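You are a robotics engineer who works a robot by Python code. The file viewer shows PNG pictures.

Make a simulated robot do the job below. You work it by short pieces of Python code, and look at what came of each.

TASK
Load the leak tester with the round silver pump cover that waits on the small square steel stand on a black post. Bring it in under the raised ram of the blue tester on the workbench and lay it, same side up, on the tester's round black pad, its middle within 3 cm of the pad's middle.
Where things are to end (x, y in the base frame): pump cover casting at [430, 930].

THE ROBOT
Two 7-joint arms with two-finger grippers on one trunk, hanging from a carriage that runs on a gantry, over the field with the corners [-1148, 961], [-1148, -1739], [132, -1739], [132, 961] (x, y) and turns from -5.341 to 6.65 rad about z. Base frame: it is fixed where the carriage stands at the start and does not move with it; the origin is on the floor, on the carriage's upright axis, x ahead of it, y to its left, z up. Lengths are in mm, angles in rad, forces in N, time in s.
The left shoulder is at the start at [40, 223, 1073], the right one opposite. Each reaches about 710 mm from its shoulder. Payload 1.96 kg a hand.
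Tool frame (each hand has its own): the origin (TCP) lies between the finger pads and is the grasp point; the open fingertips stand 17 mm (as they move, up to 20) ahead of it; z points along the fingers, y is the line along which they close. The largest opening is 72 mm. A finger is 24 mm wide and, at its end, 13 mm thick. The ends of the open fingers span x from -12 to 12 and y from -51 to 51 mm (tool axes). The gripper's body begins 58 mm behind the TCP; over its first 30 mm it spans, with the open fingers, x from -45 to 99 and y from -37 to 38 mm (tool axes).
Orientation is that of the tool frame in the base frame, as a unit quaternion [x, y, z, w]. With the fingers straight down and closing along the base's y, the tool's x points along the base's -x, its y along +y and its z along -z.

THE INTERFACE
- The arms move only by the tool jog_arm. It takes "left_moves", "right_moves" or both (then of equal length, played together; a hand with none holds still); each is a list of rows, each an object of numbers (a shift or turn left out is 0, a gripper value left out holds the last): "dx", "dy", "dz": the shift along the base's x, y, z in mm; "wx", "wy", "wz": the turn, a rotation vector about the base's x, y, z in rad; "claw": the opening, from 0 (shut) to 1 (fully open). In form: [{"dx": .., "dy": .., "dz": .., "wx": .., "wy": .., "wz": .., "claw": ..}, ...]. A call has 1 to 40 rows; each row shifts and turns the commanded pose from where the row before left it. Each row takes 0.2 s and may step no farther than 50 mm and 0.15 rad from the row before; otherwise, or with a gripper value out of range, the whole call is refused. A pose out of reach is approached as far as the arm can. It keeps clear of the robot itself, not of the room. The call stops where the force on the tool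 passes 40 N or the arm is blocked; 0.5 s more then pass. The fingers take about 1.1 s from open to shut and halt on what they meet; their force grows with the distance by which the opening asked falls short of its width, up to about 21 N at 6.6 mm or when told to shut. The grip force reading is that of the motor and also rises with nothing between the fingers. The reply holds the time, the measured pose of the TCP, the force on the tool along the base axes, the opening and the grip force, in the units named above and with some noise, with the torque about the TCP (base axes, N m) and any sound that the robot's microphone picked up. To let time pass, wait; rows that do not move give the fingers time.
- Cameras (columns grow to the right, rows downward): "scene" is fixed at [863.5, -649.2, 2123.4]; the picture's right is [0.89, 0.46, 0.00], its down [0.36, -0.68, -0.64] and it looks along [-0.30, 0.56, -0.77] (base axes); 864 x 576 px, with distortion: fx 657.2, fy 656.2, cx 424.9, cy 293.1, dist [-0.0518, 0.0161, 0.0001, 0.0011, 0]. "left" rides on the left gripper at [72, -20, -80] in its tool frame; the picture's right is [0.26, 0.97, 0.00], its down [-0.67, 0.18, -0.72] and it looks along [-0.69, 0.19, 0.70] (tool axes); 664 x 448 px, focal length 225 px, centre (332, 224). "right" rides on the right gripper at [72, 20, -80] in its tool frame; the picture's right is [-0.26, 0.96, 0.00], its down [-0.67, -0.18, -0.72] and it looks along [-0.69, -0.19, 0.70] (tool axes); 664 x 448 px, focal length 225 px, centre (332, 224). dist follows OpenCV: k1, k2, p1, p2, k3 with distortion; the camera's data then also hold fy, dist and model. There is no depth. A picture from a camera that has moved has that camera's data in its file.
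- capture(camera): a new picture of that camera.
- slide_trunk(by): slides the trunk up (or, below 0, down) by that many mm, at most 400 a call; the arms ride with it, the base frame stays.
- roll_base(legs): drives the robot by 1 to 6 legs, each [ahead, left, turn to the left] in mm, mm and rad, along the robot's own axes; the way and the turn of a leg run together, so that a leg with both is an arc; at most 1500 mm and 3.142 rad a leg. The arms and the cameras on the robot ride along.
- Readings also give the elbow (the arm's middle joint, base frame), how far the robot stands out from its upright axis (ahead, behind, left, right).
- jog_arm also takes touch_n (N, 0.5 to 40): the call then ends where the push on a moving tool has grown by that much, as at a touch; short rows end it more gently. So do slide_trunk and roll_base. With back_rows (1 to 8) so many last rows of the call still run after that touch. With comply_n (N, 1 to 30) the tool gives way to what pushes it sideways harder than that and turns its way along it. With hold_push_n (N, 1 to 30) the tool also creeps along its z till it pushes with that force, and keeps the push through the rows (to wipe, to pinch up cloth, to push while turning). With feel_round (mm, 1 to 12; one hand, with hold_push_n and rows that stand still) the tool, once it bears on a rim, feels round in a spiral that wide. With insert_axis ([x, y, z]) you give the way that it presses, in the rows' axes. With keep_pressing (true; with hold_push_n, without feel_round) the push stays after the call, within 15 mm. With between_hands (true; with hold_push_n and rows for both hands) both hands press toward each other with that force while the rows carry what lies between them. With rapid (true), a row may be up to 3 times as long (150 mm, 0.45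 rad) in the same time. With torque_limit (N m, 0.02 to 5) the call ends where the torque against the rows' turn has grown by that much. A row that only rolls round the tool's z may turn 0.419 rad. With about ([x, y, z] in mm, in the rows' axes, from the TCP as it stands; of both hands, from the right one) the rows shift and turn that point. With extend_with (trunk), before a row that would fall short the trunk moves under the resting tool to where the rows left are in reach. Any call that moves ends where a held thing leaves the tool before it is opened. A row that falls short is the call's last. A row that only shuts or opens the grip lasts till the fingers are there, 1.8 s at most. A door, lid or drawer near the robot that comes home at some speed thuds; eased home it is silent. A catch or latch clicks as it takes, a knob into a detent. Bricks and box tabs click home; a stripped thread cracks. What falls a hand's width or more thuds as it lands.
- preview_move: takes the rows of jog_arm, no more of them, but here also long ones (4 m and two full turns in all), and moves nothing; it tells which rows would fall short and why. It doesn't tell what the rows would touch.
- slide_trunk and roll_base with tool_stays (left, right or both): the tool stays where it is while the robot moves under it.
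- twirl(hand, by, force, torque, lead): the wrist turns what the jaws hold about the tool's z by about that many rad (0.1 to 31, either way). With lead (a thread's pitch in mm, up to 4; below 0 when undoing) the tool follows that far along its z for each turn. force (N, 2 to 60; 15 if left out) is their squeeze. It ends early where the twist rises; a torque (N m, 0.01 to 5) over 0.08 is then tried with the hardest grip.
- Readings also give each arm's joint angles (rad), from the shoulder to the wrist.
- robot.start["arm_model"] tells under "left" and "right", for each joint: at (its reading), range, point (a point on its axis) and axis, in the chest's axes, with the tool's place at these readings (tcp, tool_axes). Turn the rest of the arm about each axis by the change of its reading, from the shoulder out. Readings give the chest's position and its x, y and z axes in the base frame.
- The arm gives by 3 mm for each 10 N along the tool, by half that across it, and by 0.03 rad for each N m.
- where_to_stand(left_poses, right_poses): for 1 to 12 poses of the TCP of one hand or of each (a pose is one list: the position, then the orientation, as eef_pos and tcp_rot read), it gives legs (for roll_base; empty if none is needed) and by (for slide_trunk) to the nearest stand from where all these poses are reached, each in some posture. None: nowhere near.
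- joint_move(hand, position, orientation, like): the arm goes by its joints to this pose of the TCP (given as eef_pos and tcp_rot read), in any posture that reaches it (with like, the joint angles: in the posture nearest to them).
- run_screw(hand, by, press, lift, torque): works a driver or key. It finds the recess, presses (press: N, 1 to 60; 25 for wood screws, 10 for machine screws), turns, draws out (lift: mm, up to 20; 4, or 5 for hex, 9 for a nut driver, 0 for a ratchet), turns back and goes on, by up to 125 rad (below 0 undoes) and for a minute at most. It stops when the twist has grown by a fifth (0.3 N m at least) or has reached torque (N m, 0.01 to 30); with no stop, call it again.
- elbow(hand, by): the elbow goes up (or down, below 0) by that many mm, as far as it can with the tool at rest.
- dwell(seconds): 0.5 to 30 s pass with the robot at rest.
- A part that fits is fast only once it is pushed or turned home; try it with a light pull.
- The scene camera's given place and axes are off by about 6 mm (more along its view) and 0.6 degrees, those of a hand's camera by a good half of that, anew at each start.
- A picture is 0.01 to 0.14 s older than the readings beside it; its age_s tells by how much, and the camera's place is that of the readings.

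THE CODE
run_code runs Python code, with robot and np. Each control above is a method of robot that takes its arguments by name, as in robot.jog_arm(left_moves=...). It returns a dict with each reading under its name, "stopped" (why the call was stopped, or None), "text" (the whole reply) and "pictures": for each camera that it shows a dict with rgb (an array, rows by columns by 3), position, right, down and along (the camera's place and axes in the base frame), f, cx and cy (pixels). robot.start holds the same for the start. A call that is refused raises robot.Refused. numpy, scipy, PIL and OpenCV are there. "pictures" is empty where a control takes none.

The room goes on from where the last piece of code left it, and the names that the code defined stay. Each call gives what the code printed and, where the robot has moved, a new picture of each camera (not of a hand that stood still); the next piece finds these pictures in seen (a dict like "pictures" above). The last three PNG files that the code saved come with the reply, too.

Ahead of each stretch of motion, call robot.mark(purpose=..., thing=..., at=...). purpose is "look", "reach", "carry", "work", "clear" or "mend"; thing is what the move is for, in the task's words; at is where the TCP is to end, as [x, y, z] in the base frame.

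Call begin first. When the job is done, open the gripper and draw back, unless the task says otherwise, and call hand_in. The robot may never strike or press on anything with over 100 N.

Request:
begin()

```text
The code runs in /workdir/runs/start0.
time: 0.0
left_eef_pos: [351.6, 108.9, 1183.1]
left_tcp_rot: [0.0, 1.0, 0.0, 0.0]
left_contact_force: [-0.7, 0.2, 0.0]
left_torque: [0.01, -0.02, 0.0]
left_gripper_width: 72.0
left_grip_force: 0.0
left_joint angles: [2.96, -0.127, 0.482, 1.332, 0.944, -1.604, -0.449]
left_elbow: [111.5, 177.8, 1320.8]
right_eef_pos: [433.8, -303.6, 1166.4]
right_tcp_rot: [0.0, 1.0, -0.001, 0.001]
right_contact_force: [0.0, 0.0, 1.0]
right_torque: [0.02, -0.03, -0.01]
right_gripper_width: 71.7
right_grip_force: 0.1
right_joint angles: [2.714, 0.056, -0.152, 1.096, 0.29, -1.618, -0.452]
right_elbow: [171.3, -241.2, 1298.0]
trunk travel left (down, up): [-396.0, 444.0]
robot x, y, heading: [2.4, 1.9, 0.002]
stands out: [481.0, 94.0, 280.0, 355.0]
chest position: [-0.1, 1.0, 1073.8]
chest axes: [[1.0, 0.0, 0.0], [0.0, 1.0, 0.0], [0.0, 0.0, 1.0]]
at 0 s; pictures: scene, right, left
```

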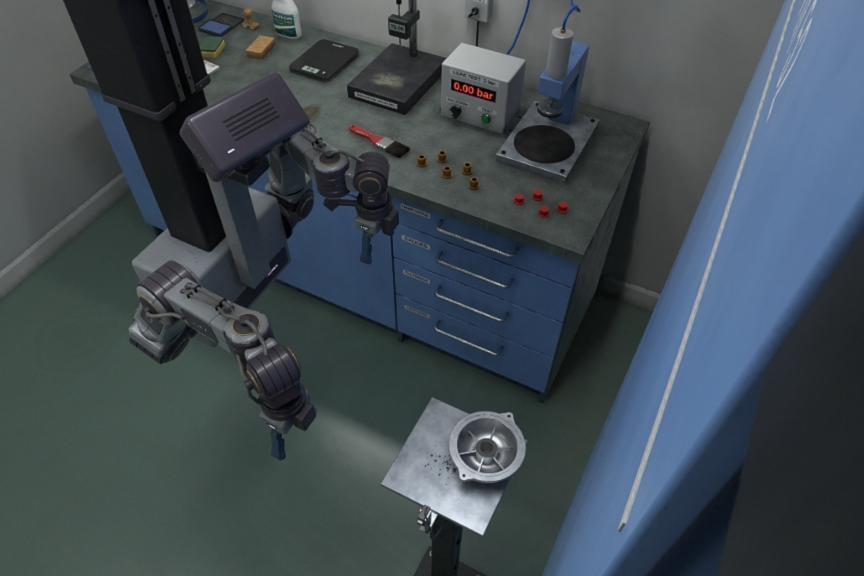

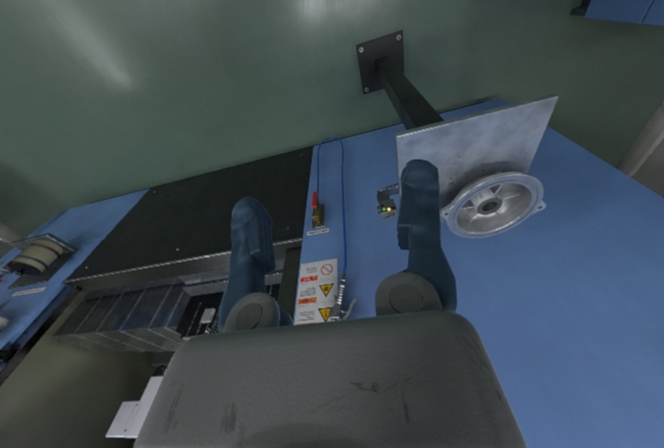

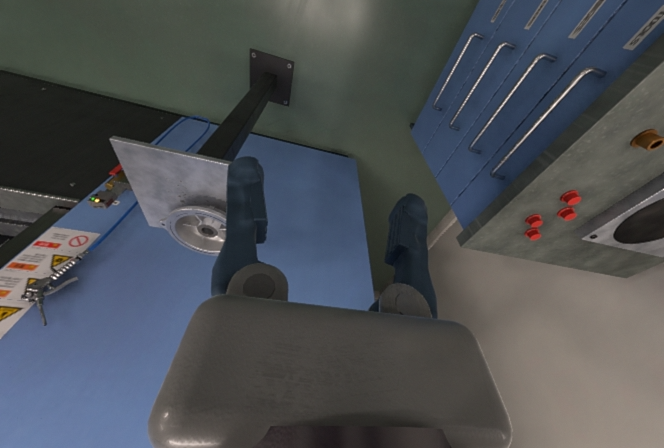

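```python
from PIL import Image
import cv2
S=robot.start
print(S.keys())
for k,v in S['pictures'].items():
    print(k,{a:b for a,b in v.items() if a!='rgb'})
def crop(p,box,s,name):
    im=Image.fromarray(p['rgb']).crop(box); im=im.resize((int(im.width*s),int(im.height*s)),Image.BICUBIC); im.save(name)
P=S['pictures']
crop(P['scene'],(370,380,550,560),5,'a.png')
crop(P['scene'],(470,0,650,230),4.5,'b.png')
crop(P['right'],(380,80,580,260),5,'c.png')
print(S['arm_model'])
```

```text
dict_keys(['stopped', 'text', 'time', 'left_eef_pos', 'left_tcp_rot', 'left_contact_force', 'left_torque', 'left_gripper_width', 'left_grip_force', 'left_joint angles', 'left_elbow', 'right_eef_pos', 'right_tcp_rot', 'right_contact_force', 'right_torque', 'right_gripper_width', 'right_grip_force', 'right_joint angles', 'right_elbow', 'trunk travel left (down, up)', 'robot x, y, heading', 'stands out', 'chest position', 'chest axes', 'pictures', 'arm_model'])
scene {'position': array([ 863.5, -649.2, 2123.4]), 'right': array([0.8859, 0.4639, 0.    ]), 'down': array([ 0.3575, -0.6827, -0.6372]), 'along': array([-0.2956,  0.5645, -0.7707]), 'f': 657.2, 'cx': 424.9, 'cy': 293.1, 'fy': 656.2, 'dist': array([-0.0518,  0.0161,  0.0001,  0.0011,  0.    ]), 'model': 'radial', 'age_s': 0.03}
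right {'position': array([ 363.2, -284.8, 1246.2]), 'right': array([ 2.623e-01,  9.650e-01, -4.000e-04]), 'down': array([ 0.6736, -0.1828,  0.7162]), 'along': array([ 0.691 , -0.1881, -0.6979]), 'f': 225.4, 'cx': 332.0, 'cy': 224.0, 'age_s': 0.051}
left {'position': array([ 279.2,   90.6, 1262.9]), 'right': array([-0.2623,  0.965 , -0.    ]), 'down': array([0.6736, 0.1831, 0.7161]), 'along': array([ 0.691 ,  0.1877, -0.698 ]), 'f': 225.4, 'cx': 332.0, 'cy': 224.0, 'age_s': 0.051}
{'left': {'at': [2.96008, -0.12723, 0.48189, 1.33169, 0.94475, -1.60396, -0.44803], 'range': [[-1.15192, 2.96706], [-0.40143, 2.56563], [-2.56563, 2.56563], [0.03491, 2.51327], [-1.46608, 1.46608], [-2.00713, 2.00713], [-3.00197, 3.00197]], 'point': [[40.0, 157.9, 0.0], [40.0, 222.7, 0.0], [54.0, 212.8, 76.3], [110.6, 176.9, 248.2], [289.0, 79.2, 279.9], [351.6, 109.3, 282.2], [351.6, 109.3, 227.2]], 'axis': [[0.0, -1.0, 0.0], [-0.9836, 0.0, 0.1806], [-0.1791, 0.1269, -0.9756], [0.4761, 0.879, 0.0269], [-0.0299, -0.0144, 0.9994], [0.4332, -0.9013, 0.0], [0.0, 0.0, 1.0]], 'slides': [False, False, False, False, False, False, False], 'tcp': [351.6, 109.3, 109.2], 'tool_axes': [[-1.0, 0.0, 0.0], [0.0, 1.0, 0.0], [0.0, 0.0, -1.0]]}, 'right': {'at': [2.71399, 0.05498, -0.15237, 1.09572, 0.29042, -1.61722, -0.45117], 'range': [[-1.15192, 2.96706], [-0.40143, 2.56563], [-2.56563, 2.56563], [0.03491, 2.51327], [-1.46608, 1.46608], [-2.00713, 2.00713], [-3.00197, 3.00197]], 'point': [[40.0, -157.9, 0.0], [40.0, -222.7, 0.0], [72.4, -227.0, 71.1], [172.8, -241.2, 225.2], [372.8, -273.3, 262.0], [435.2, -303.5, 265.2], [435.2, -303.5, 210.2]], 'axis': [[0.0, -1.0, 0.0], [0.91, 0.0, -0.4146], [0.414, -0.055, 0.9086], [0.1607, 0.9869, -0.0135], [0.0417, -0.0205, -0.9989], [-0.4364, -0.8998, 0.0002], [-0.0001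, -0.0002, -1.0]], 'slides': [False, False, False, False, False, False, False], 'tcp': [435.1, -303.6, 92.2], 'tool_axes': [[-1.0, 0.0003, 0.0001], [0.0003, 1.0, -0.0002], [-0.0001, -0.0002, -1.0]]}}
at 0 s; pictures: a.png, b.png, c.png
```

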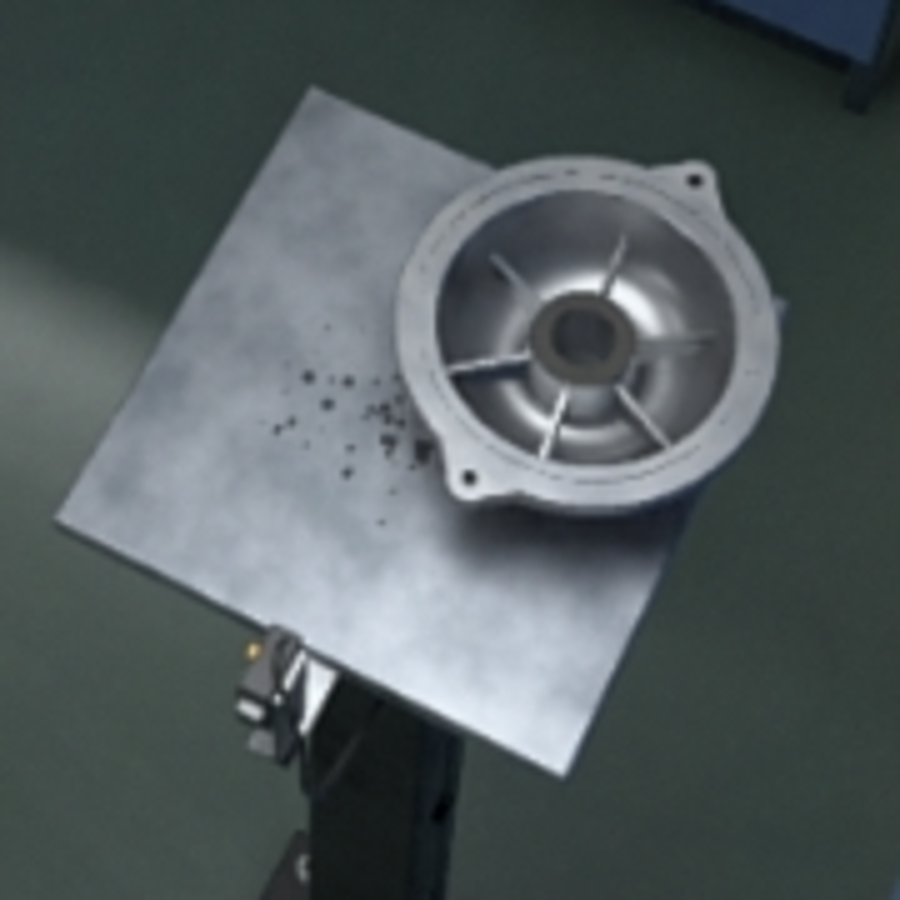

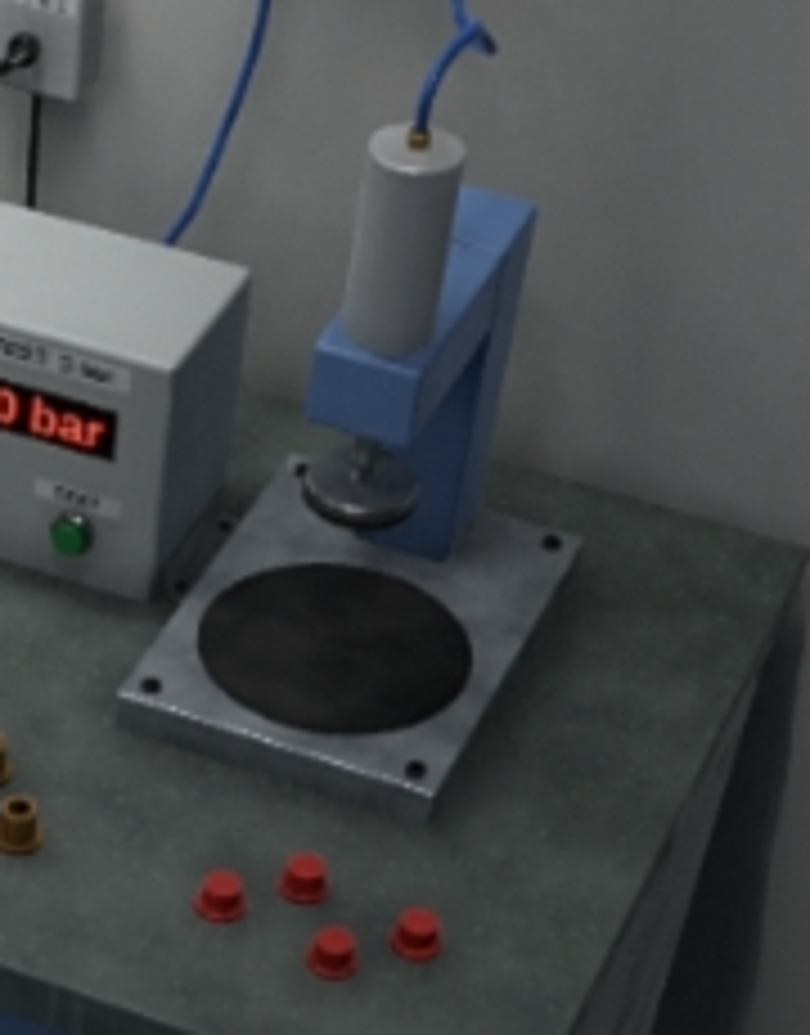

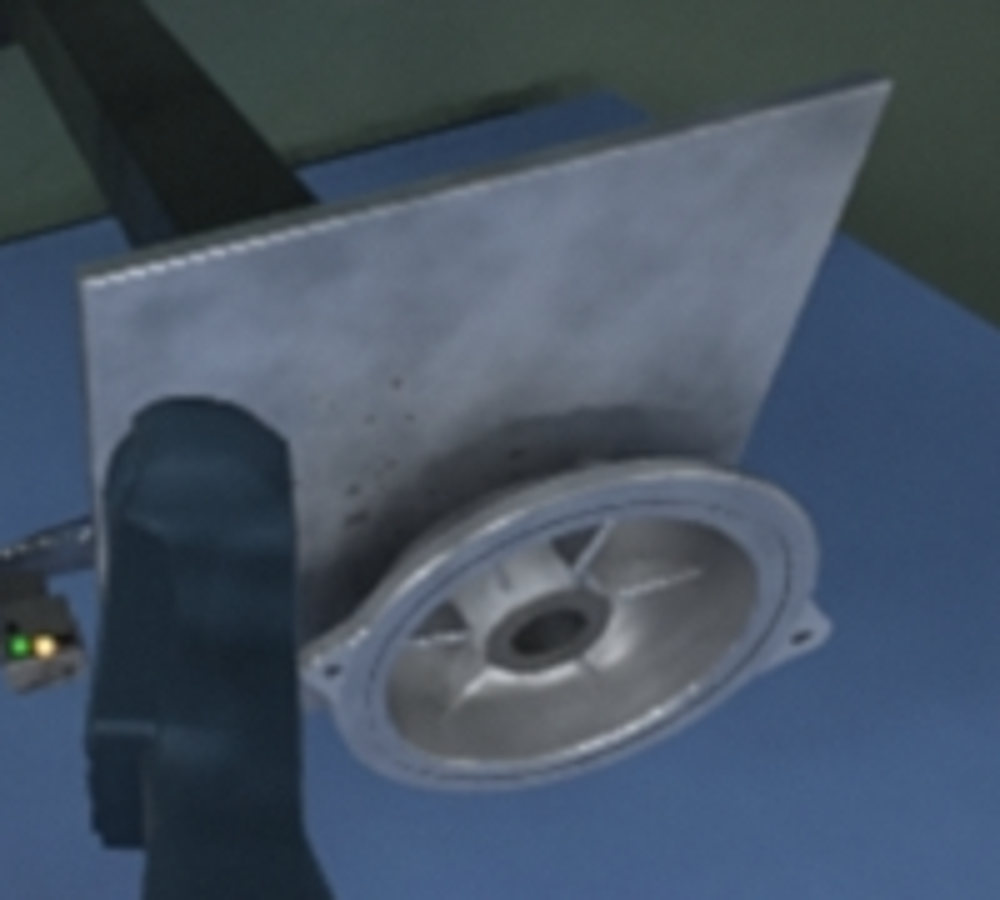

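```python
def ray(p,u,v):
    if 'dist' in p:
        K=np.array([[p['f'],0,p['cx']],[0,p.get('fy',p['f']),p['cy']],[0,0,1]])
        x,y=cv2.undistortPoints(np.array([[[u,v]]],float),K,np.array(p['dist']))[0,0]
    else:
        x=(u-p['cx'])/p['f'];y=(v-p['cy'])/p['f']
    d=x*np.array(p['right'])+y*np.array(p['down'])+np.array(p['along'])
    return np.array(p['position'],float),d/np.linalg.norm(d)
def proj(p,X):
    X=np.atleast_2d(X)-p['position']
    x=X@p['right']/(X@p['along']);y=X@p['down']/(X@p['along'])
    if 'dist' in p:
        k1,k2,p1,p2,k3=p['dist'];r2=x*x+y*y;g=1+k1*r2+k2*r2**2+k3*r2**3
        x,y=x*g+2*p1*x*y+p2*(r2+2*x*x),y*g+p1*(r2+2*y*y)+2*p2*x*y
    return np.c_[p['cx']+p['f']*x,p['cy']+p.get('fy',p['f'])*y]
def tri(*obs):
    A=np.zeros((3,3));b=np.zeros(3);R=[]
    for p,u,v in obs:
        o,d=ray(p,u,v);M=np.eye(3)-np.outer(d,d);A+=M;b+=M@o;R.append((o,M))
    X=np.linalg.solve(A,b)
    return X.round(1),[round(float(np.linalg.norm(M@(X-o))),1) for o,M in R]
def onz(p,u,v,z):
    o,d=ray(p,u,v);return (o+d*(z-o[2])/d[2]).round(1)
sc=lambda u,v:(P['scene'],370+u/5-.5,380+v/5-.5)
rc=lambda u,v:(P['right'],380+u/5-.5,80+v/5-.5)
print('ear1',tri(sc(469,478),rc(332,668)))
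print('ear2',tri(sc(695,180),rc(802,637)))
print('hub',tri(sc(582,336),rc(548,630)))
print('c1',tri(sc(55,517),rc(83,281)))
print('c2',tri(sc(313,87),rc(890,82)))
crop(P['left'],(90,110,270,280),5,'a.png')
crop(P['left'],(440,100,664,300),4,'b.png')
```

```text
ear1 (array([ 685.2, -155.9,  949.4]), [3.7, 3.7])
ear2 (array([711.7,   1.4, 949.7]), [3.2, 3.2])
hub (array([697.7, -77.1, 938.1]), [3.7, 3.7])
c1 (array([ 541. , -225.6,  902.1]), [3.8, 3.8])
c2 (array([542.6,  -4. , 898.6]), [3.0, 3.0])
at 0 s; pictures: a.png, b.png
```

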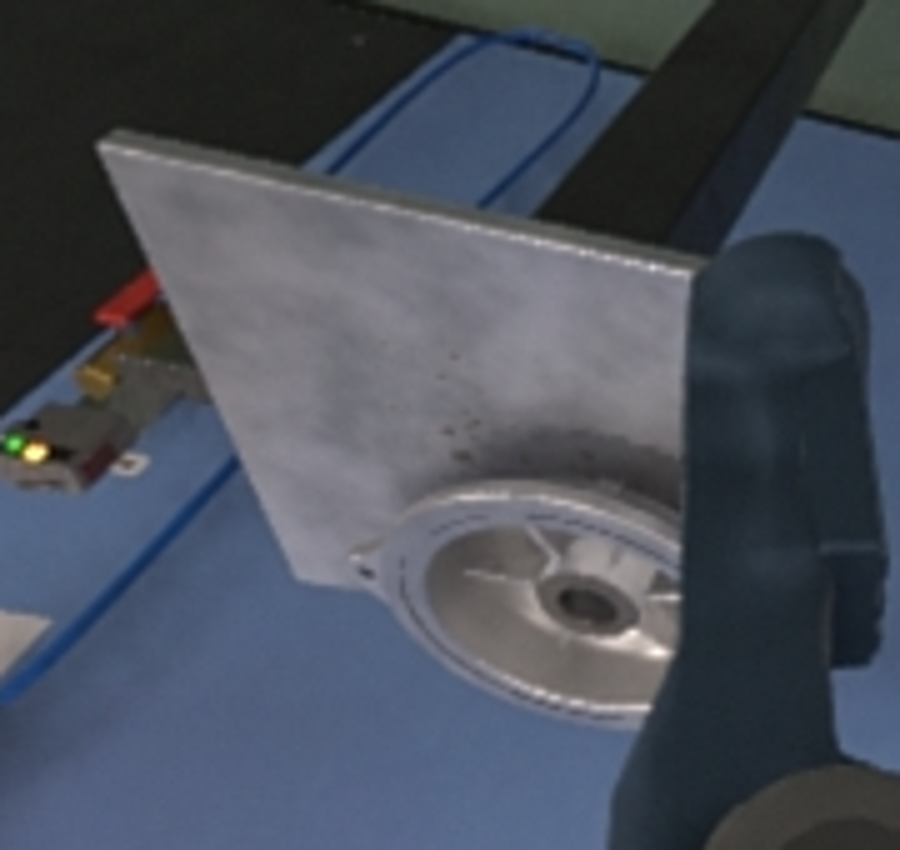

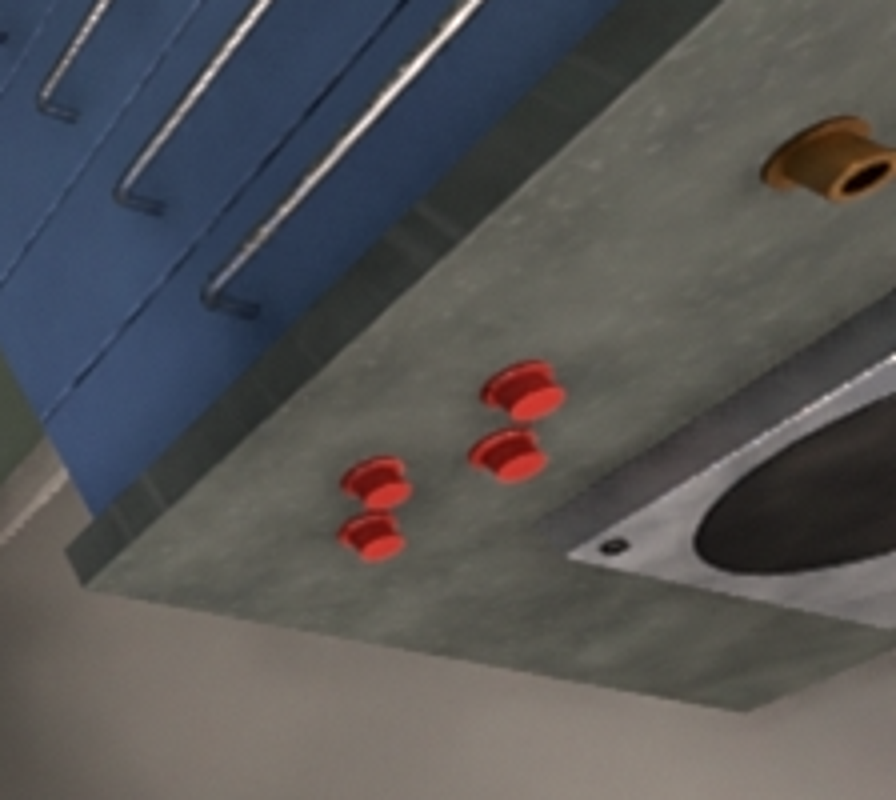

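```python
lc=lambda u,v:(P['left'],90+u/5-.5,110+v/5-.5)
lb=lambda u,v:(P['left'],440+u/4-.5,100+v/4-.5)
sb=lambda u,v:(P['scene'],470+u/4.5-.5,0+v/4.5-.5)
print('ear1',tri(lc(366,572),rc(332,668)),tri(sc(469,478),lc(366,572),rc(332,668)))
print('hub',tri(lc(589,605),rc(548,630)),tri(sc(582,336),lc(589,605),rc(548,630)))
print('c1',tri(lc(97,146),rc(83,281)),tri(sc(55,517),lc(97,146),rc(83,281)))
print('c3',tri(lc(298,581),sc(565,776)))
print('plate corner',tri(lb(567,556),sb(433,797)))
print('plate bolt',tri(lb(614,546),sb(415,769)))
print('bench back corner',tri(lb(748,711),sb(806,548)))
print('bench front corner',tri(lb(85,586),(P['scene'],583,254)))
for a,b in [((540,402),(222,885)),((524,466),(305,866)),((388,494),(334,940)),((380,545),(418,922))]:
    print('cap',tri(lb(*a),sb(*b)))
# flange size
for nm,pts in dict(outer=[(397,330),(780,340),(590,155),(590,507)],inner=[(436,330),(738,330),(590,189),(590,465)]).items():
    print(nm,[onz(*sc(*q),950) for q in pts])
print('hub',[onz(*sc(*q),938) for q in [(530,338),(635,338),(582,291),(582,385),(553,336),(613,336)]])
```

```text
ear1 (array([ 689.9, -157.2,  941.6]), [1.4, 1.4]) (array([ 685.2, -154.7,  946.2]), [3.9, 2.1, 4.2])
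hub (array([702.3, -77.4, 930.2]), [1.8, 1.8]) (array([697.6, -75.7, 934.7]), [4.0, 2.4, 4.3])
c1 (array([ 543.9, -227.9,  894. ]), [0.1, 0.1]) (array([ 541.1, -224.6,  899.2]), [3.7, 0.9, 4.1])
c3 (array([ 759.2, -221.6,  898. ]), [1.3, 1.3])
plate corner (array([542.9, 842.5, 875.9]), [0.0, 0.0])
plate bolt (array([525. , 857. , 879.7]), [1.4, 1.4])
bench back corner (array([ 680.6, 1270.2,  844.5]), [0.3, 0.3])
bench front corner (array([683.9, 597.7, 845.6]), [2.8, 2.8])
cap (array([451.9, 710.2, 866.1]), [0.8, 0.8])
cap (array([492.2, 749.7, 867.4]), [1.0, 1.0])
cap (array([533.4, 693. , 867.4]), [1.8, 1.8])
cap (array([573.9, 733. , 866.6]), [2.3, 2.3])
outer [array([ 633.7, -109.8,  950. ]), array([767.8, -44.8, 950. ]), array([668.5,  -4.3, 950. ]), array([ 730.4, -141.6,  950. ])]
inner [array([ 647.2, -102.8,  950. ]), array([751.6, -48.4, 950. ]), array([674.9, -18.4, 950. ]), array([ 723.5, -126.2,  950. ])]
hub [array([679.2, -83.2, 938. ]), array([715.8, -64.1, 938. ]), array([688.9, -55.1, 938. ]), array([705.6, -92. , 938. ]), array([686.9, -78.2, 938. ]), array([707.8, -67.3, 938. ])]
at 0 s; pictures: none, as the robot has not moved
```

```python
for nm,q in dict(padL=(198,640),padR=(472,655),padT=(335,563),padB=(335,733),padC=(335,647),pl1=(118,693),pl2=(433,797),pl3=(583,540),pl4=(290,455),colbl=(355,537),colbr=(447,561),colback=(478,515)).items():
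    print(nm,onz(*sb(*q),878))
def ony(p,u,v,y):
    o,d=ray(p,u,v);return (o+d*(y-o[1])/d[1]).round(1)
c=onz(*sb(335,647),878)
for nm,q in dict(ramtop=(361,482),ramL=(303,485),ramR=(420,490),rambot=(360,497),cyltop=(417,148),cylbot=(388,330)).items():
    print(nm,ony(*sb(*q),c[1]))
for nm,q in dict(ramfrontbot=(358,531),ramfronttop=(358,515)).items():
    print(nm,ony(*sb(*q),c[1]-33))
for nm,q in dict(armbl=(308,420),armbr=(408,447),armtl=(316,345),armtr=(418,372)).items():
    print(nm,ony(*sb(*q),c[1]-30))
for nm,q in dict(boxfr=(150,600)).items(): print(nm,onz(*sb(*q),848))
print('boxtop',ony(*sb(172,372),onz(*sb(150,600),848)[1]))
for q in [(422,163),(442,160),(447,176),(466,172),(474,187)]: print('bush',onz(P['scene'],*q,848))
crop(P['scene'],(515,70,595,170),10,'a.png')
crop(P['right'],(435,160,555,245),8,'b.png')
```

```text
padL [346.7 920.  878. ]
padR [516.9 991.9 878. ]
padT [ 397.8 1045.4  878. ]
padB [464.5 870.9 878. ]
padC [431.8 956.5 878. ]
pl1 [321.6 842.4 878. ]
pl2 [543.5 840.  878. ]
pl3 [ 543.  1153.5  878. ]
pl4 [ 322.  1152.8  878. ]
colbl [ 399.4 1080.7  878. ]
colbr [ 466.3 1084.5  878. ]
colback [ 467.5 1146.8  878. ]
ramtop [ 430.5  956.5 1009.1]
ramL [392.6 956.5 994.5]
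ramR [ 469.6  956.5 1015.7]
rambot [431.5 956.5 998. ]
cyltop [ 430.6  956.5 1239.9]
cylbot [ 431.5  956.5 1119.7]
ramfrontbot [442.8 923.5 996.2]
ramfronttop [ 441.1  923.5 1007.8]
armbl [ 398.3  926.5 1062.7]
armbr [ 464.5  926.5 1063.9]
armtl [ 396.3  926.5 1115.4]
armtr [ 462.3  926.5 1116.4]
boxfr [286.8 984.2 848. ]
boxtop [ 284.8  984.2 1030.6]
bush [129.7 733.1 848. ]
bush [176.8 773.7 848. ]
bush [223.3 714.2 848. ]
bush [265.3 756.9 848. ]
bush [314.7 706.9 848. ]
at 0 s; pictures: a.png, b.png
```

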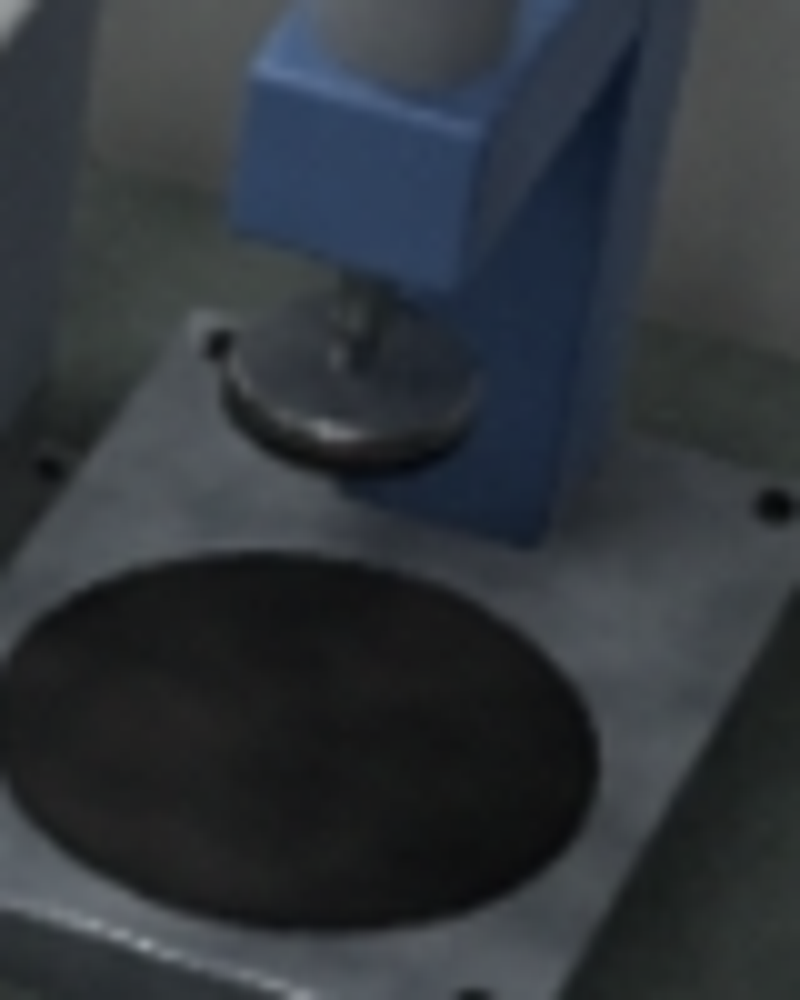

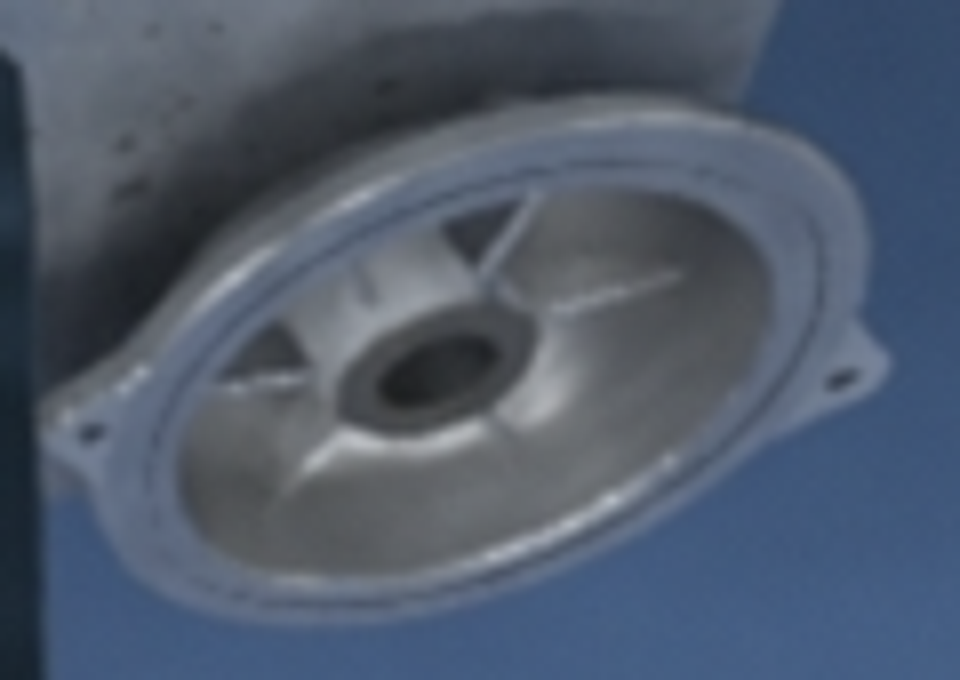

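```python
def avg(cam,n=6):
    L=[robot.capture(camera=cam)['pictures'][cam] for i in range(n)]
    p=dict(L[-1]);p['rgb']=np.mean([q['rgb'].astype(float) for q in L],0).round().astype(np.uint8)
    for k in ['position','right','down','along']: p[k]=np.mean([q[k] for q in L],0)
    return p
A0={c:avg(c) for c in ['scene','left','right']}
def crop(p,box,s,name,g=1.0):
    a=(255*(p['rgb']/255.)**g).astype(np.uint8)
    im=Image.fromarray(a).crop(box); im=im.resize((int(im.width*s),int(im.height*s)),Image.LANCZOS); im.save(name)
crop(A0['scene'],(220,330,340,470),7,'a.png',.6)
crop(A0['right'],(190,140,480,350),3.5,'b.png',.6)
crop(A0['scene'],(440,402,535,492),10,'c.png',.8)
```

```text
at 0 s; pictures: a.png, b.png, c.png
```

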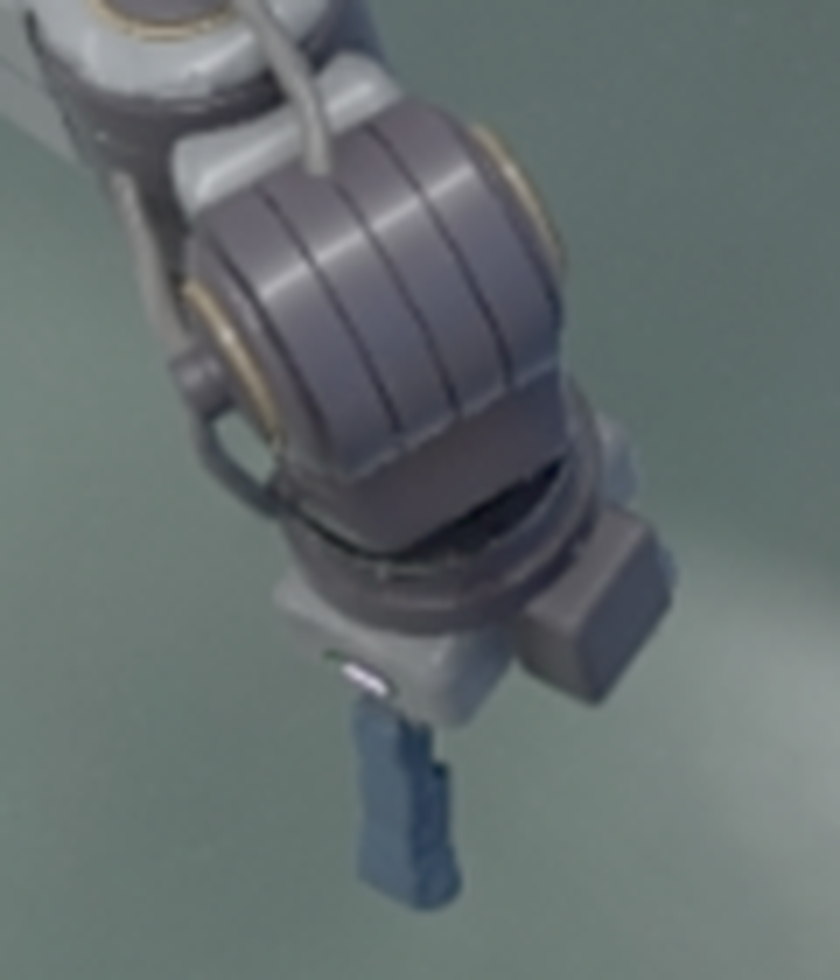

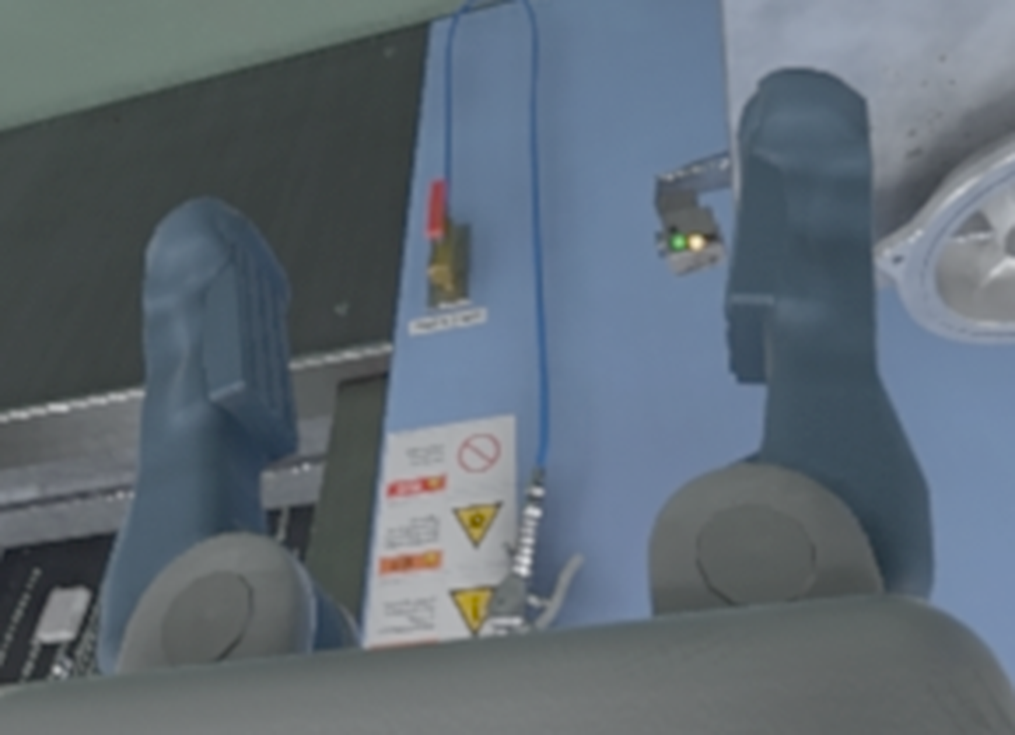

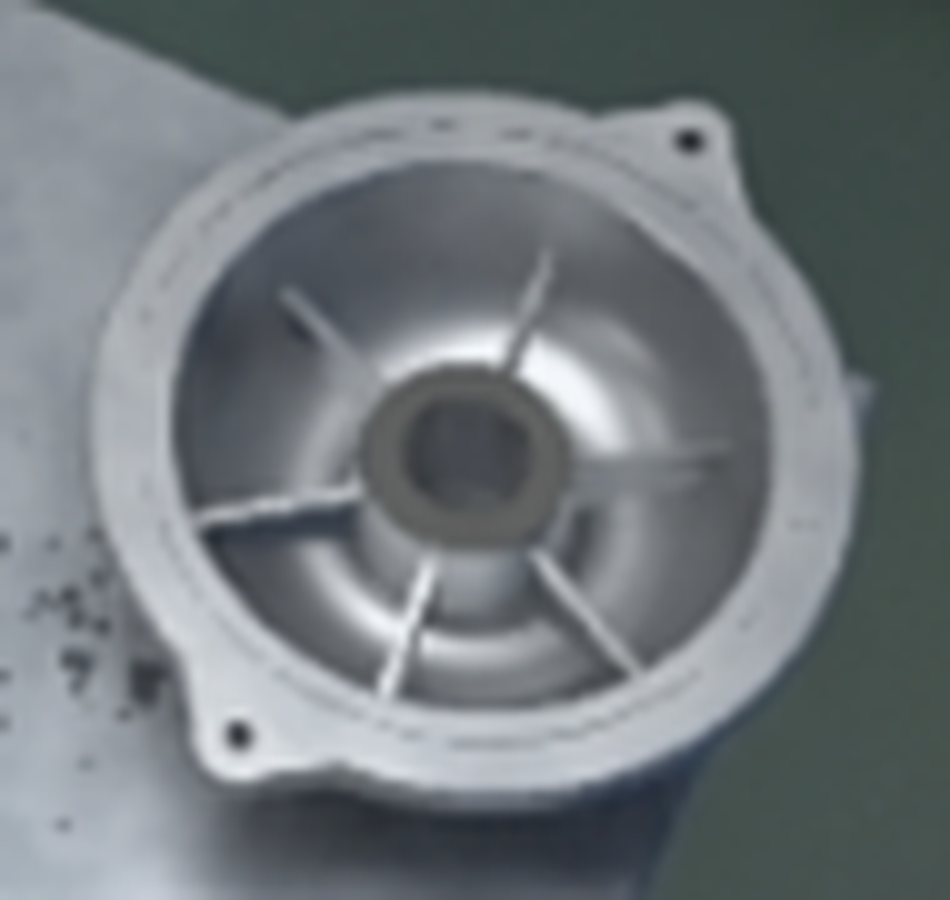

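```python
from scipy.spatial.transform import Rotation as Rot, Slerp
from scipy.optimize import least_squares
def adj(p,x):
    q=dict(p);R=Rot.from_rotvec(x[3:6]).as_matrix()
    q['position']=p['position']+x[:3]
    for k in ['right','down','along']: q[k]=R@p[k]
    return q
s10=lambda u,v:('scene',440+u/10-.5,402+v/10-.5)
r8=lambda u,v:('right',435+u/8-.5,160+v/8-.5)
nm=lambda n,t:(n,t[1],t[2])
feat={
'ear1':[s10(237,736),r8(92,432),nm('left',lc(366,572))],
'ear2':[s10(689,141),r8(842,379)],
'hub':[s10(466,455),r8(437,369),nm('left',lc(589,605))],
'c1':[nm('scene',sc(55,517)),nm('left',lc(97,146)),nm('right',rc(83,281))],
'c2':[nm('scene',sc(313,87)),nm('right',rc(890,82))],
'c3':[nm('left',lc(298,581)),nm('scene',sc(565,776))],
'pc':[nm('left',lb(567,556)),nm('scene',sb(433,797))],
'pb':[nm('left',lb(614,546)),nm('scene',sb(415,769))],
'bb':[nm('left',lb(748,711)),nm('scene',sb(806,548))],
'ribA':[s10(730,448),r8(683,272)],
}
feat.pop('ribA')
for i,(a,b) in enumerate([((540,402),(222,883)),((524,466),(305,864)),((388,494),(334,938)),((380,545),(418,920))]):
    feat['cap%d'%i]=[nm('left',lb(*a)),nm('scene',sb(*b))]
names=list(feat)
X0=np.array([tri(*[(A0[c],u,v) for c,u,v in feat[n]])[0] for n in names])
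cams=['scene','left','right']
def res(x):
    C={c:adj(A0[c],x[6*i:6*i+6]) for i,c in enumerate(cams)}
    X=dict(zip(names,x[18:].reshape(-1,3)));r=[]
    for n in names:
        for c,u,v in feat[n]: r+=list((proj(C[c],X[n])[0]-[u,v])/0.5)
    r+=list(x[0:3]/6)+list(x[3:6]/.007)+list(x[6:9]/2.5)+list(x[9:12]/.004)+list(x[12:15]/2.5)+list(x[15:18]/.004)
    r+=[(X['c1'][2]-X['c2'][2])/.5,(X['c1'][2]-X['c3'][2])/.5,(X['ear1'][2]-X['ear2'][2])/.5]
    r+=[(X['cap0'][2]-X['cap%d'%i][2])/.5 for i in (1,2,3)]
    return np.array(r)
sol=least_squares(res,np.r_[np.zeros(18),X0.ravel()],x_scale='jac')
print(sol.x[:18].round(4),sol.cost)
for n,X in zip(names,sol.x[18:].reshape(-1,3)): print(n,X.round(1))
C={c:adj(A0[c],sol.x[6*i:6*i+6]) for i,c in enumerate(cams)}
T=lambda *o:tri(*[(C[c],u,v) for c,u,v in o])
print('rib end',T(s10(553,250),r8(683,272)),'rib start',T(s10(508,370),r8(548,305)))
print('rib2 end',T(s10(282,290),r8(540,190)))
zp=sol.x[18:].reshape(-1,3)[names.index('pc')][2]
print('pad',onz(C['scene'],*sb(335,647)[1:],zp+1))
# finger geometry in tool frame
p=A0['right'];Rt=Rot.from_quat(S['right_tcp_rot']).as_matrix();t=np.array(S['right_eef_pos'])
for n,q in dict(padend_in=(730,300),padend_out=(773,300),padL_in=(245,388),padL_out=(210,400),knuckR=(878,370),wideR=(930,520),neckR=(765,455)).items():
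    o,d=ray(p,190+q[0]/3.5-.5,140+q[1]/3.5-.5);o=Rt.T@(o-t);d=Rt.T@d
    print(n,(o+d*(11-o[0])/d[0]).round(1))
```

```text
[ 1.0769e+00 -2.8701e+00 -5.0000e-01 -2.2000e-03  5.0000e-04  2.6000e-03
 -6.4330e-01 -7.6890e-01  1.5743e+00 -1.7000e-03 -2.5000e-03 -4.0000e-03
  4.5640e-01  1.2673e+00 -1.4875e+00 -7.0000e-04  1.2000e-03  2.8000e-03] 5.05428024588555
ear1 [ 684.  -157.7  947.5]
ear2 [709.5  -1.1 947.5]
hub [696.6 -78.9 935.4]
c1 [ 540.5 -227.6  899.5]
c2 [540.6  -8.4 899.5]
c3 [ 759.6 -227.3  899.5]
pc [541.3 825.2 883.6]
pb [523.9 838.3 887.5]
bb [ 677.9 1244.5  853.2]
cap0 [451.3 694.2 874.9]
cap1 [491.3 734.3 874.9]
cap2 [531.9 678.5 874.9]
cap3 [572.  717.  874.8]
rib end (array([691.8, -24.4, 924.4]), [0.5, 0.5]) rib start (array([694.5, -52. , 924.1]), [0.5, 0.5])
rib2 end (array([649.6, -66. , 935.5]), [2.7, 2.7])
pad [431.7 936.4 884.6]
padend_in [ 11.   26.  -26.3]
padend_out [ 11.   29.8 -27.3]
padL_in [ 11.  -26.4 -26.4]
padL_out [ 11.  -30.5 -27.3]
knuckR [ 11.   36.2 -37.3]
wideR [ 11.   35.4 -51.2]
neckR [ 11.   25.3 -43.9]
at 0 s; pictures: none, as the robot has not moved
```

```python
crop(A0['right'],(215,185,305,335),7,'a.png',.55)
crop(A0['left'],(365,180,455,330),7,'b.png',.55)
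crop(A0['scene'],(340,190,410,275),11,'c.png',.6)
```

```text
at 0 s; pictures: a.png, b.png, c.png
```

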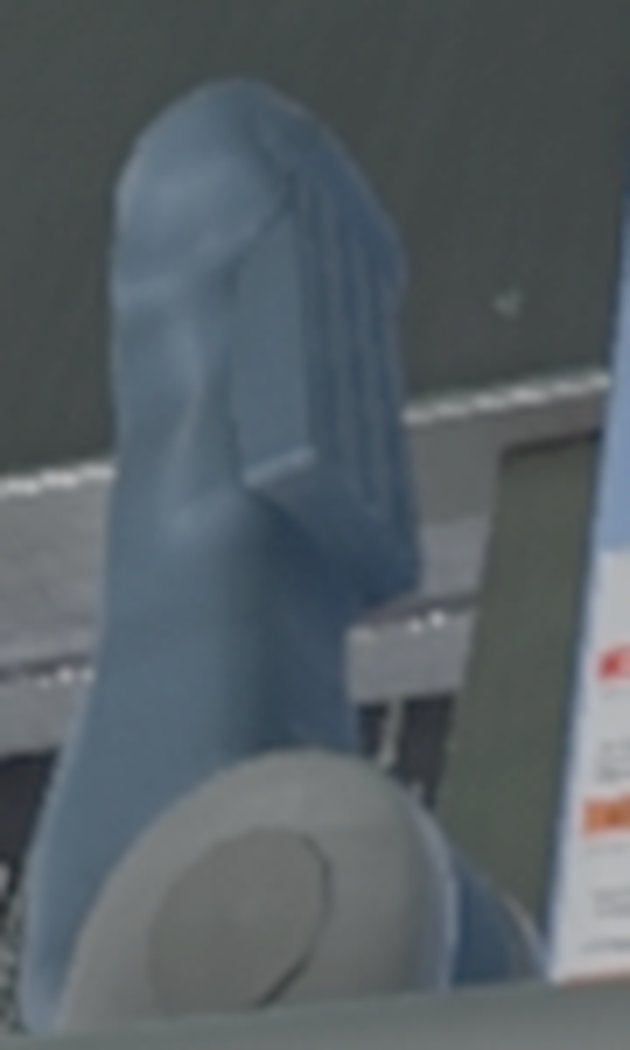

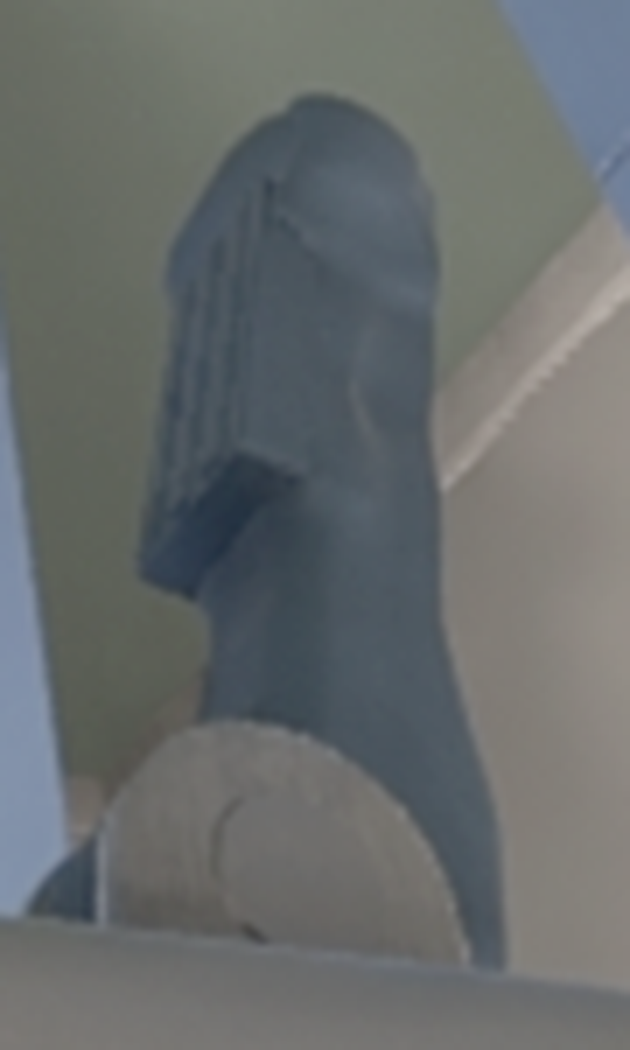

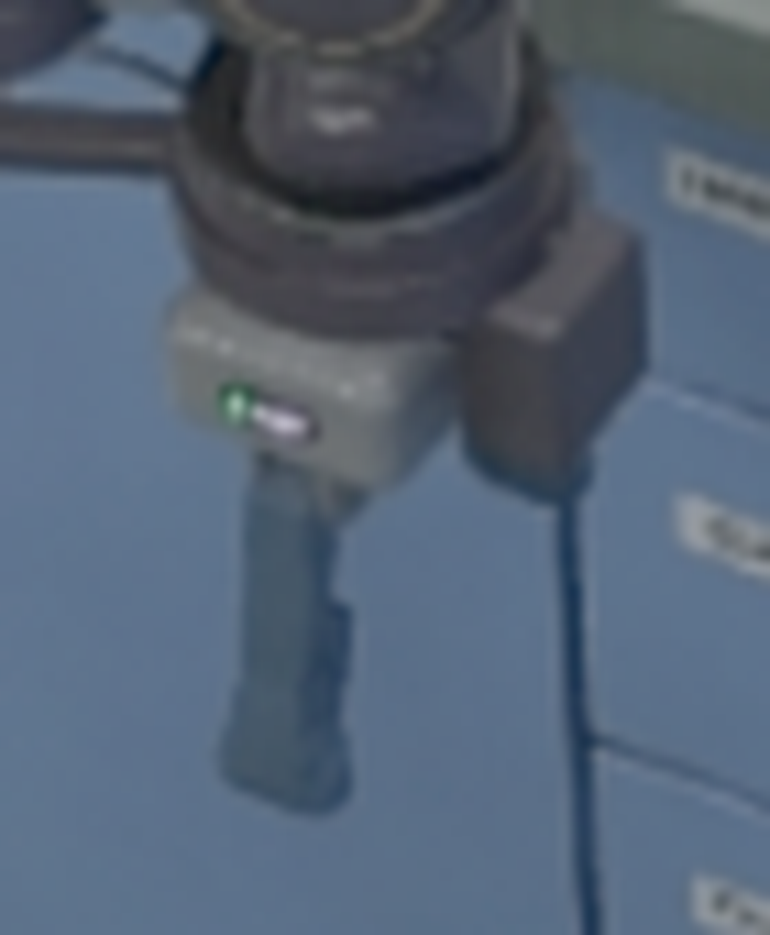

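```python
def toolray(p,u,v,mir=False):
    o,d=ray(p,u,v);o=Rt.T@(o-t);d=Rt.T@d
    if mir:o=o*[1,-1,1];d=d*[1,-1,1]
    return o,d
def tri2(*R):
    A=sum(np.eye(3)-np.outer(d,d) for o,d in R);b=sum((np.eye(3)-np.outer(d,d))@o for o,d in R)
    return np.linalg.solve(A,b).round(1)
f35=lambda u,v:(190+u/3.5-.5,140+v/3.5-.5)
f7=lambda u,v:(215+u/7-.5,185+v/7-.5)
for n,a,b in [('pad rear in',f35(730,300),f7(312,453)),('pad rear out',f35(773,300),f7(247,483)),('pad rear far',f35(733,378),f7(420,585)),('pivot',f35(757,555),f7(242,918)),('pad front',f35(752,135),f7(295,190)),('tip',f35(775,70),f7(250,80))]:
    print(n,tri2(toolray(p,*a),toolray(p,*b,True)))
```

```text
pad rear in [ 12.   25.9 -27. ]
pad rear out [ 11.8  29.7 -27.9]
pad rear far [ -0.5  25.5 -27.2]
pivot [ 12.3  22.6 -52.7]
pad front [11.9 33.3 -2.8]
tip [13.7 38.3  7.4]
at 0 s; pictures: none, as the robot has not moved
```

```python
def toolR(az,al):
    # az: heading of approach (horizontal), al: tilt from vertical
    h=np.array([np.cos(az),np.sin(az),0]);u=np.array([0,0,1.])
    z=np.sin(al)*h-np.cos(al)*u;y=-np.cos(al)*h-np.sin(al)*u
    return Rot.from_matrix(np.c_[np.cross(y,z),y,z])
cov=np.array([696.7,-79.2,899.5]);az=np.radians(5);al=np.radians(38)
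Rg=toolR(az,al);h=np.array([np.cos(az),np.sin(az),0])
G=cov-66.5*h+[0,0,43.5];zt=Rg.as_matrix()[:,2]
PG=G-65*zt
print(G,PG,Rg.as_quat())
def row(p0,R0,p1,R1,**k):
    d=np.array(p1)-p0;w=(R1*R0.inv()).as_rotvec()
    return dict(dx=float(d[0]),dy=float(d[1]),dz=float(d[2]),wx=float(w[0]),wy=float(w[1]),wz=float(w[2]),**k)
p0=np.array(S['right_eef_pos']);R0=Rot.from_quat(S['right_tcp_rot'])
print(robot.preview_move(right_moves=[row(p0,R0,PG,Rg),row(PG,Rg,G,Rg),row(G,Rg,G+[-20,0,60],Rg)])['text'])
print(robot.where_to_stand(right_poses=[list(PG)+list(Rg.as_quat()),list(G)+list(Rg.as_quat())])['text'])
Rp=toolR(np.pi/2,al);PL=np.array([431,934-66.5,885+43.5])
print(robot.where_to_stand(right_poses=[list(PL)+list(Rp.as_quat()),list(PL+[0,-170,40])+list(Rp.as_quat())])['text'])
M=S['arm_model']['right']
def fk(q,M=M):
    R=np.eye(3);tt=np.zeros(3);pts=[]
    for i in range(7):
        a=np.array(M['axis'][i]);pt=np.array(M['point'][i]);Ri=Rot.from_rotvec(a/np.linalg.norm(a)*(q[i]-M['at'][i])).as_matrix()
        pts.append(R@pt+tt)
        tt=tt+R@(pt-Ri@pt);R=R@Ri
    return R@np.array(M['tcp'])+tt,R@np.array(M['tool_axes']).T,pts
def ik(pos,Rr,q0):
    lo,hi=np.array(M['range']).T
    def f(q):
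        a,b,_=fk(q);return np.r_[a-pos,300*Rot.from_matrix(b@Rr.as_matrix().T).as_rotvec(),1.0*(q-q0)]
    s=least_squares(f,np.clip(q0,lo+1e-3,hi-1e-3),bounds=(lo,hi));return s.x.round(2),np.linalg.norm(s.fun[:6]).round(1),fk(s.x)[2][3].round()
for bx in (0,60,120):
    print(bx,ik(G-[bx,0,1073.8],Rg,np.array(M['at'])))
```

```text
[630.45305258 -84.99585689 943.        ] [590.58733724 -88.48365505 994.22069898] [ 0.69710942 -0.63878309  0.21995066 -0.24003402]
every row is in reach
legs: [[75.0, 0.0, 0.0]]
by: 0.0
legs: [[128.5, 674.9, 0.0]]
by: 0.0
0 (array([ 2.08, -0.34, -0.14,  0.94, -0.15, -0.46, -1.21]), np.float64(0.0), array([ 269., -139.,   96.]))
60 (array([ 2.34, -0.38, -0.01,  1.4 , -0.11, -0.25, -1.23]), np.float64(0.0), array([ 232., -126.,  149.]))
120 (array([ 2.55, -0.39,  0.12,  1.74, -0.05, -0.1 , -1.23]), np.float64(0.0), array([ 197., -121.,  184.]))
at 0 s; pictures: scene
```

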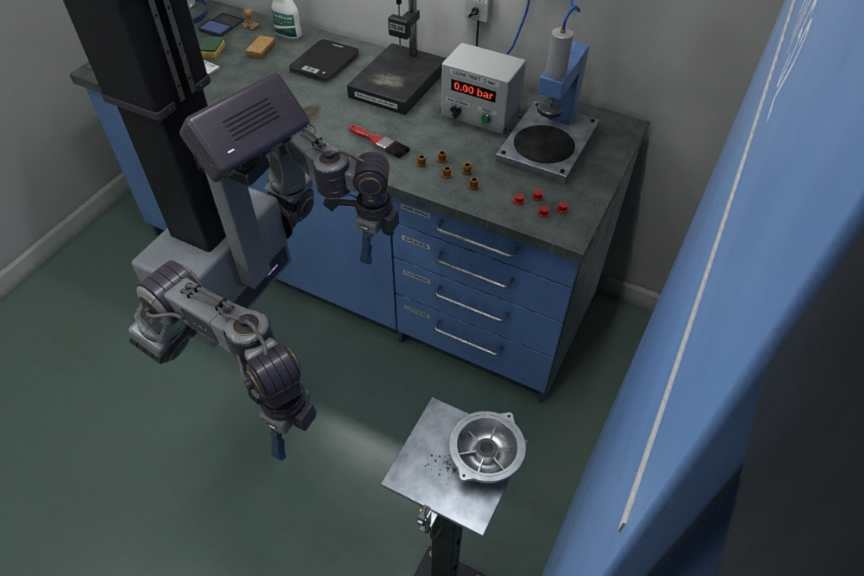

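```python
def ease(n,ramp=3):
    v=np.array([min(1,(i+.7)/ramp,(n-i-.3)/ramp) for i in range(n)]);return np.r_[0,np.cumsum(v)/v.sum()]
def path(ctrl,R0,R1,n,claw=None,ramp=3):
    ctrl=np.array(ctrl,float);ts=np.linspace(0,1,200)
    from math import comb
    m=len(ctrl)-1
    B=sum(comb(m,k)*np.outer((1-ts)**(m-k)*ts**k,ctrl[k]) for k in range(m+1))
    L=np.r_[0,np.cumsum(np.linalg.norm(np.diff(B,axis=0),axis=1))];L/=max(L[-1],1e-9)
    s=ease(n,ramp);pts=np.c_[[np.interp(s,L,B[:,k]) for k in range(3)]].T
    Rs=Slerp([0,1],Rot.concatenate([R0,R1]))(np.clip(s,0,1));rows=[]
    for i in range(n):
        k={} if claw is None else dict(claw=float(claw[0]+(claw[1]-claw[0])*min(1,s[i+1]*1.3)))
        rows.append(row(pts[i],Rs[i],pts[i+1],Rs[i+1],**k))
    return rows
def show(r):
    for k in ['stopped','time','right_eef_pos','right_tcp_rot','right_contact_force','right_torque','right_gripper_width','right_grip_force','right_joint angles','right_elbow','robot x, y, heading','chest position']: print(k,r.get(k))
rows=path([p0,PG-60*zt,PG],R0,Rg,16)
for q in rows[4:]: q['claw']=0.58
print(max(np.linalg.norm([q['wx'],q['wy'],q['wz']]) for q in rows),max(np.linalg.norm([q['dx'],q['dy'],q['dz']]) for q in rows))
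pv=robot.preview_move(right_moves=rows)['text'];print(pv)
if 'every row is in reach' in pv:
    robot.mark(purpose='reach',thing='pump cover',at=[float(x) for x in G])
    r=robot.jog_arm(right_moves=rows);print(r['text'])
```

```text
0.13093784876092227 23.985783033462372
every row is in reach
time: 3.6
left_eef_pos: [351.5, 108.8, 1183.1]
left_tcp_rot: [0.0, 1.0, 0.0, 0.0]
left_contact_force: [-0.7, -0.3, 0.1]
left_torque: [0.02, 0.02, 0.03]
left_gripper_width: 72.0
left_grip_force: 0.1
left_joint angles: [2.96, -0.129, 0.48, 1.33, 0.944, -1.606, -0.449]
left_elbow: [109.0, 176.4, 1320.5]
right_eef_pos: [592.5, -87.2, 996.1]
right_tcp_rot: [0.698, -0.639, 0.219, -0.239]
right_contact_force: [0.6, -0.2, 0.3]
right_torque: [-0.01, 0.01, -0.01]
right_gripper_width: 41.9
right_grip_force: 0.1
right_joint angles: [2.358, -0.262, 0.117, 1.232, 0.037, -0.447, -1.381]
right_elbow: [237.3, -152.2, 1230.4]
right joints allow a turn about the tool's z of: [5.934, -0.873]
trunk travel left (down, up): [-396.0, 444.0]
robot x, y, heading: [2.4, 1.9, 0.002]
stands out: [633.0, 94.0, 280.0, 285.0]
chest position: [-0.1, 0.9, 1073.4]
chest axes: [[1.0, 0.0, 0.0], [0.0, 1.0, 0.0], [0.0, 0.0, 1.0]]
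at 4 s; pictures: scene, right
```

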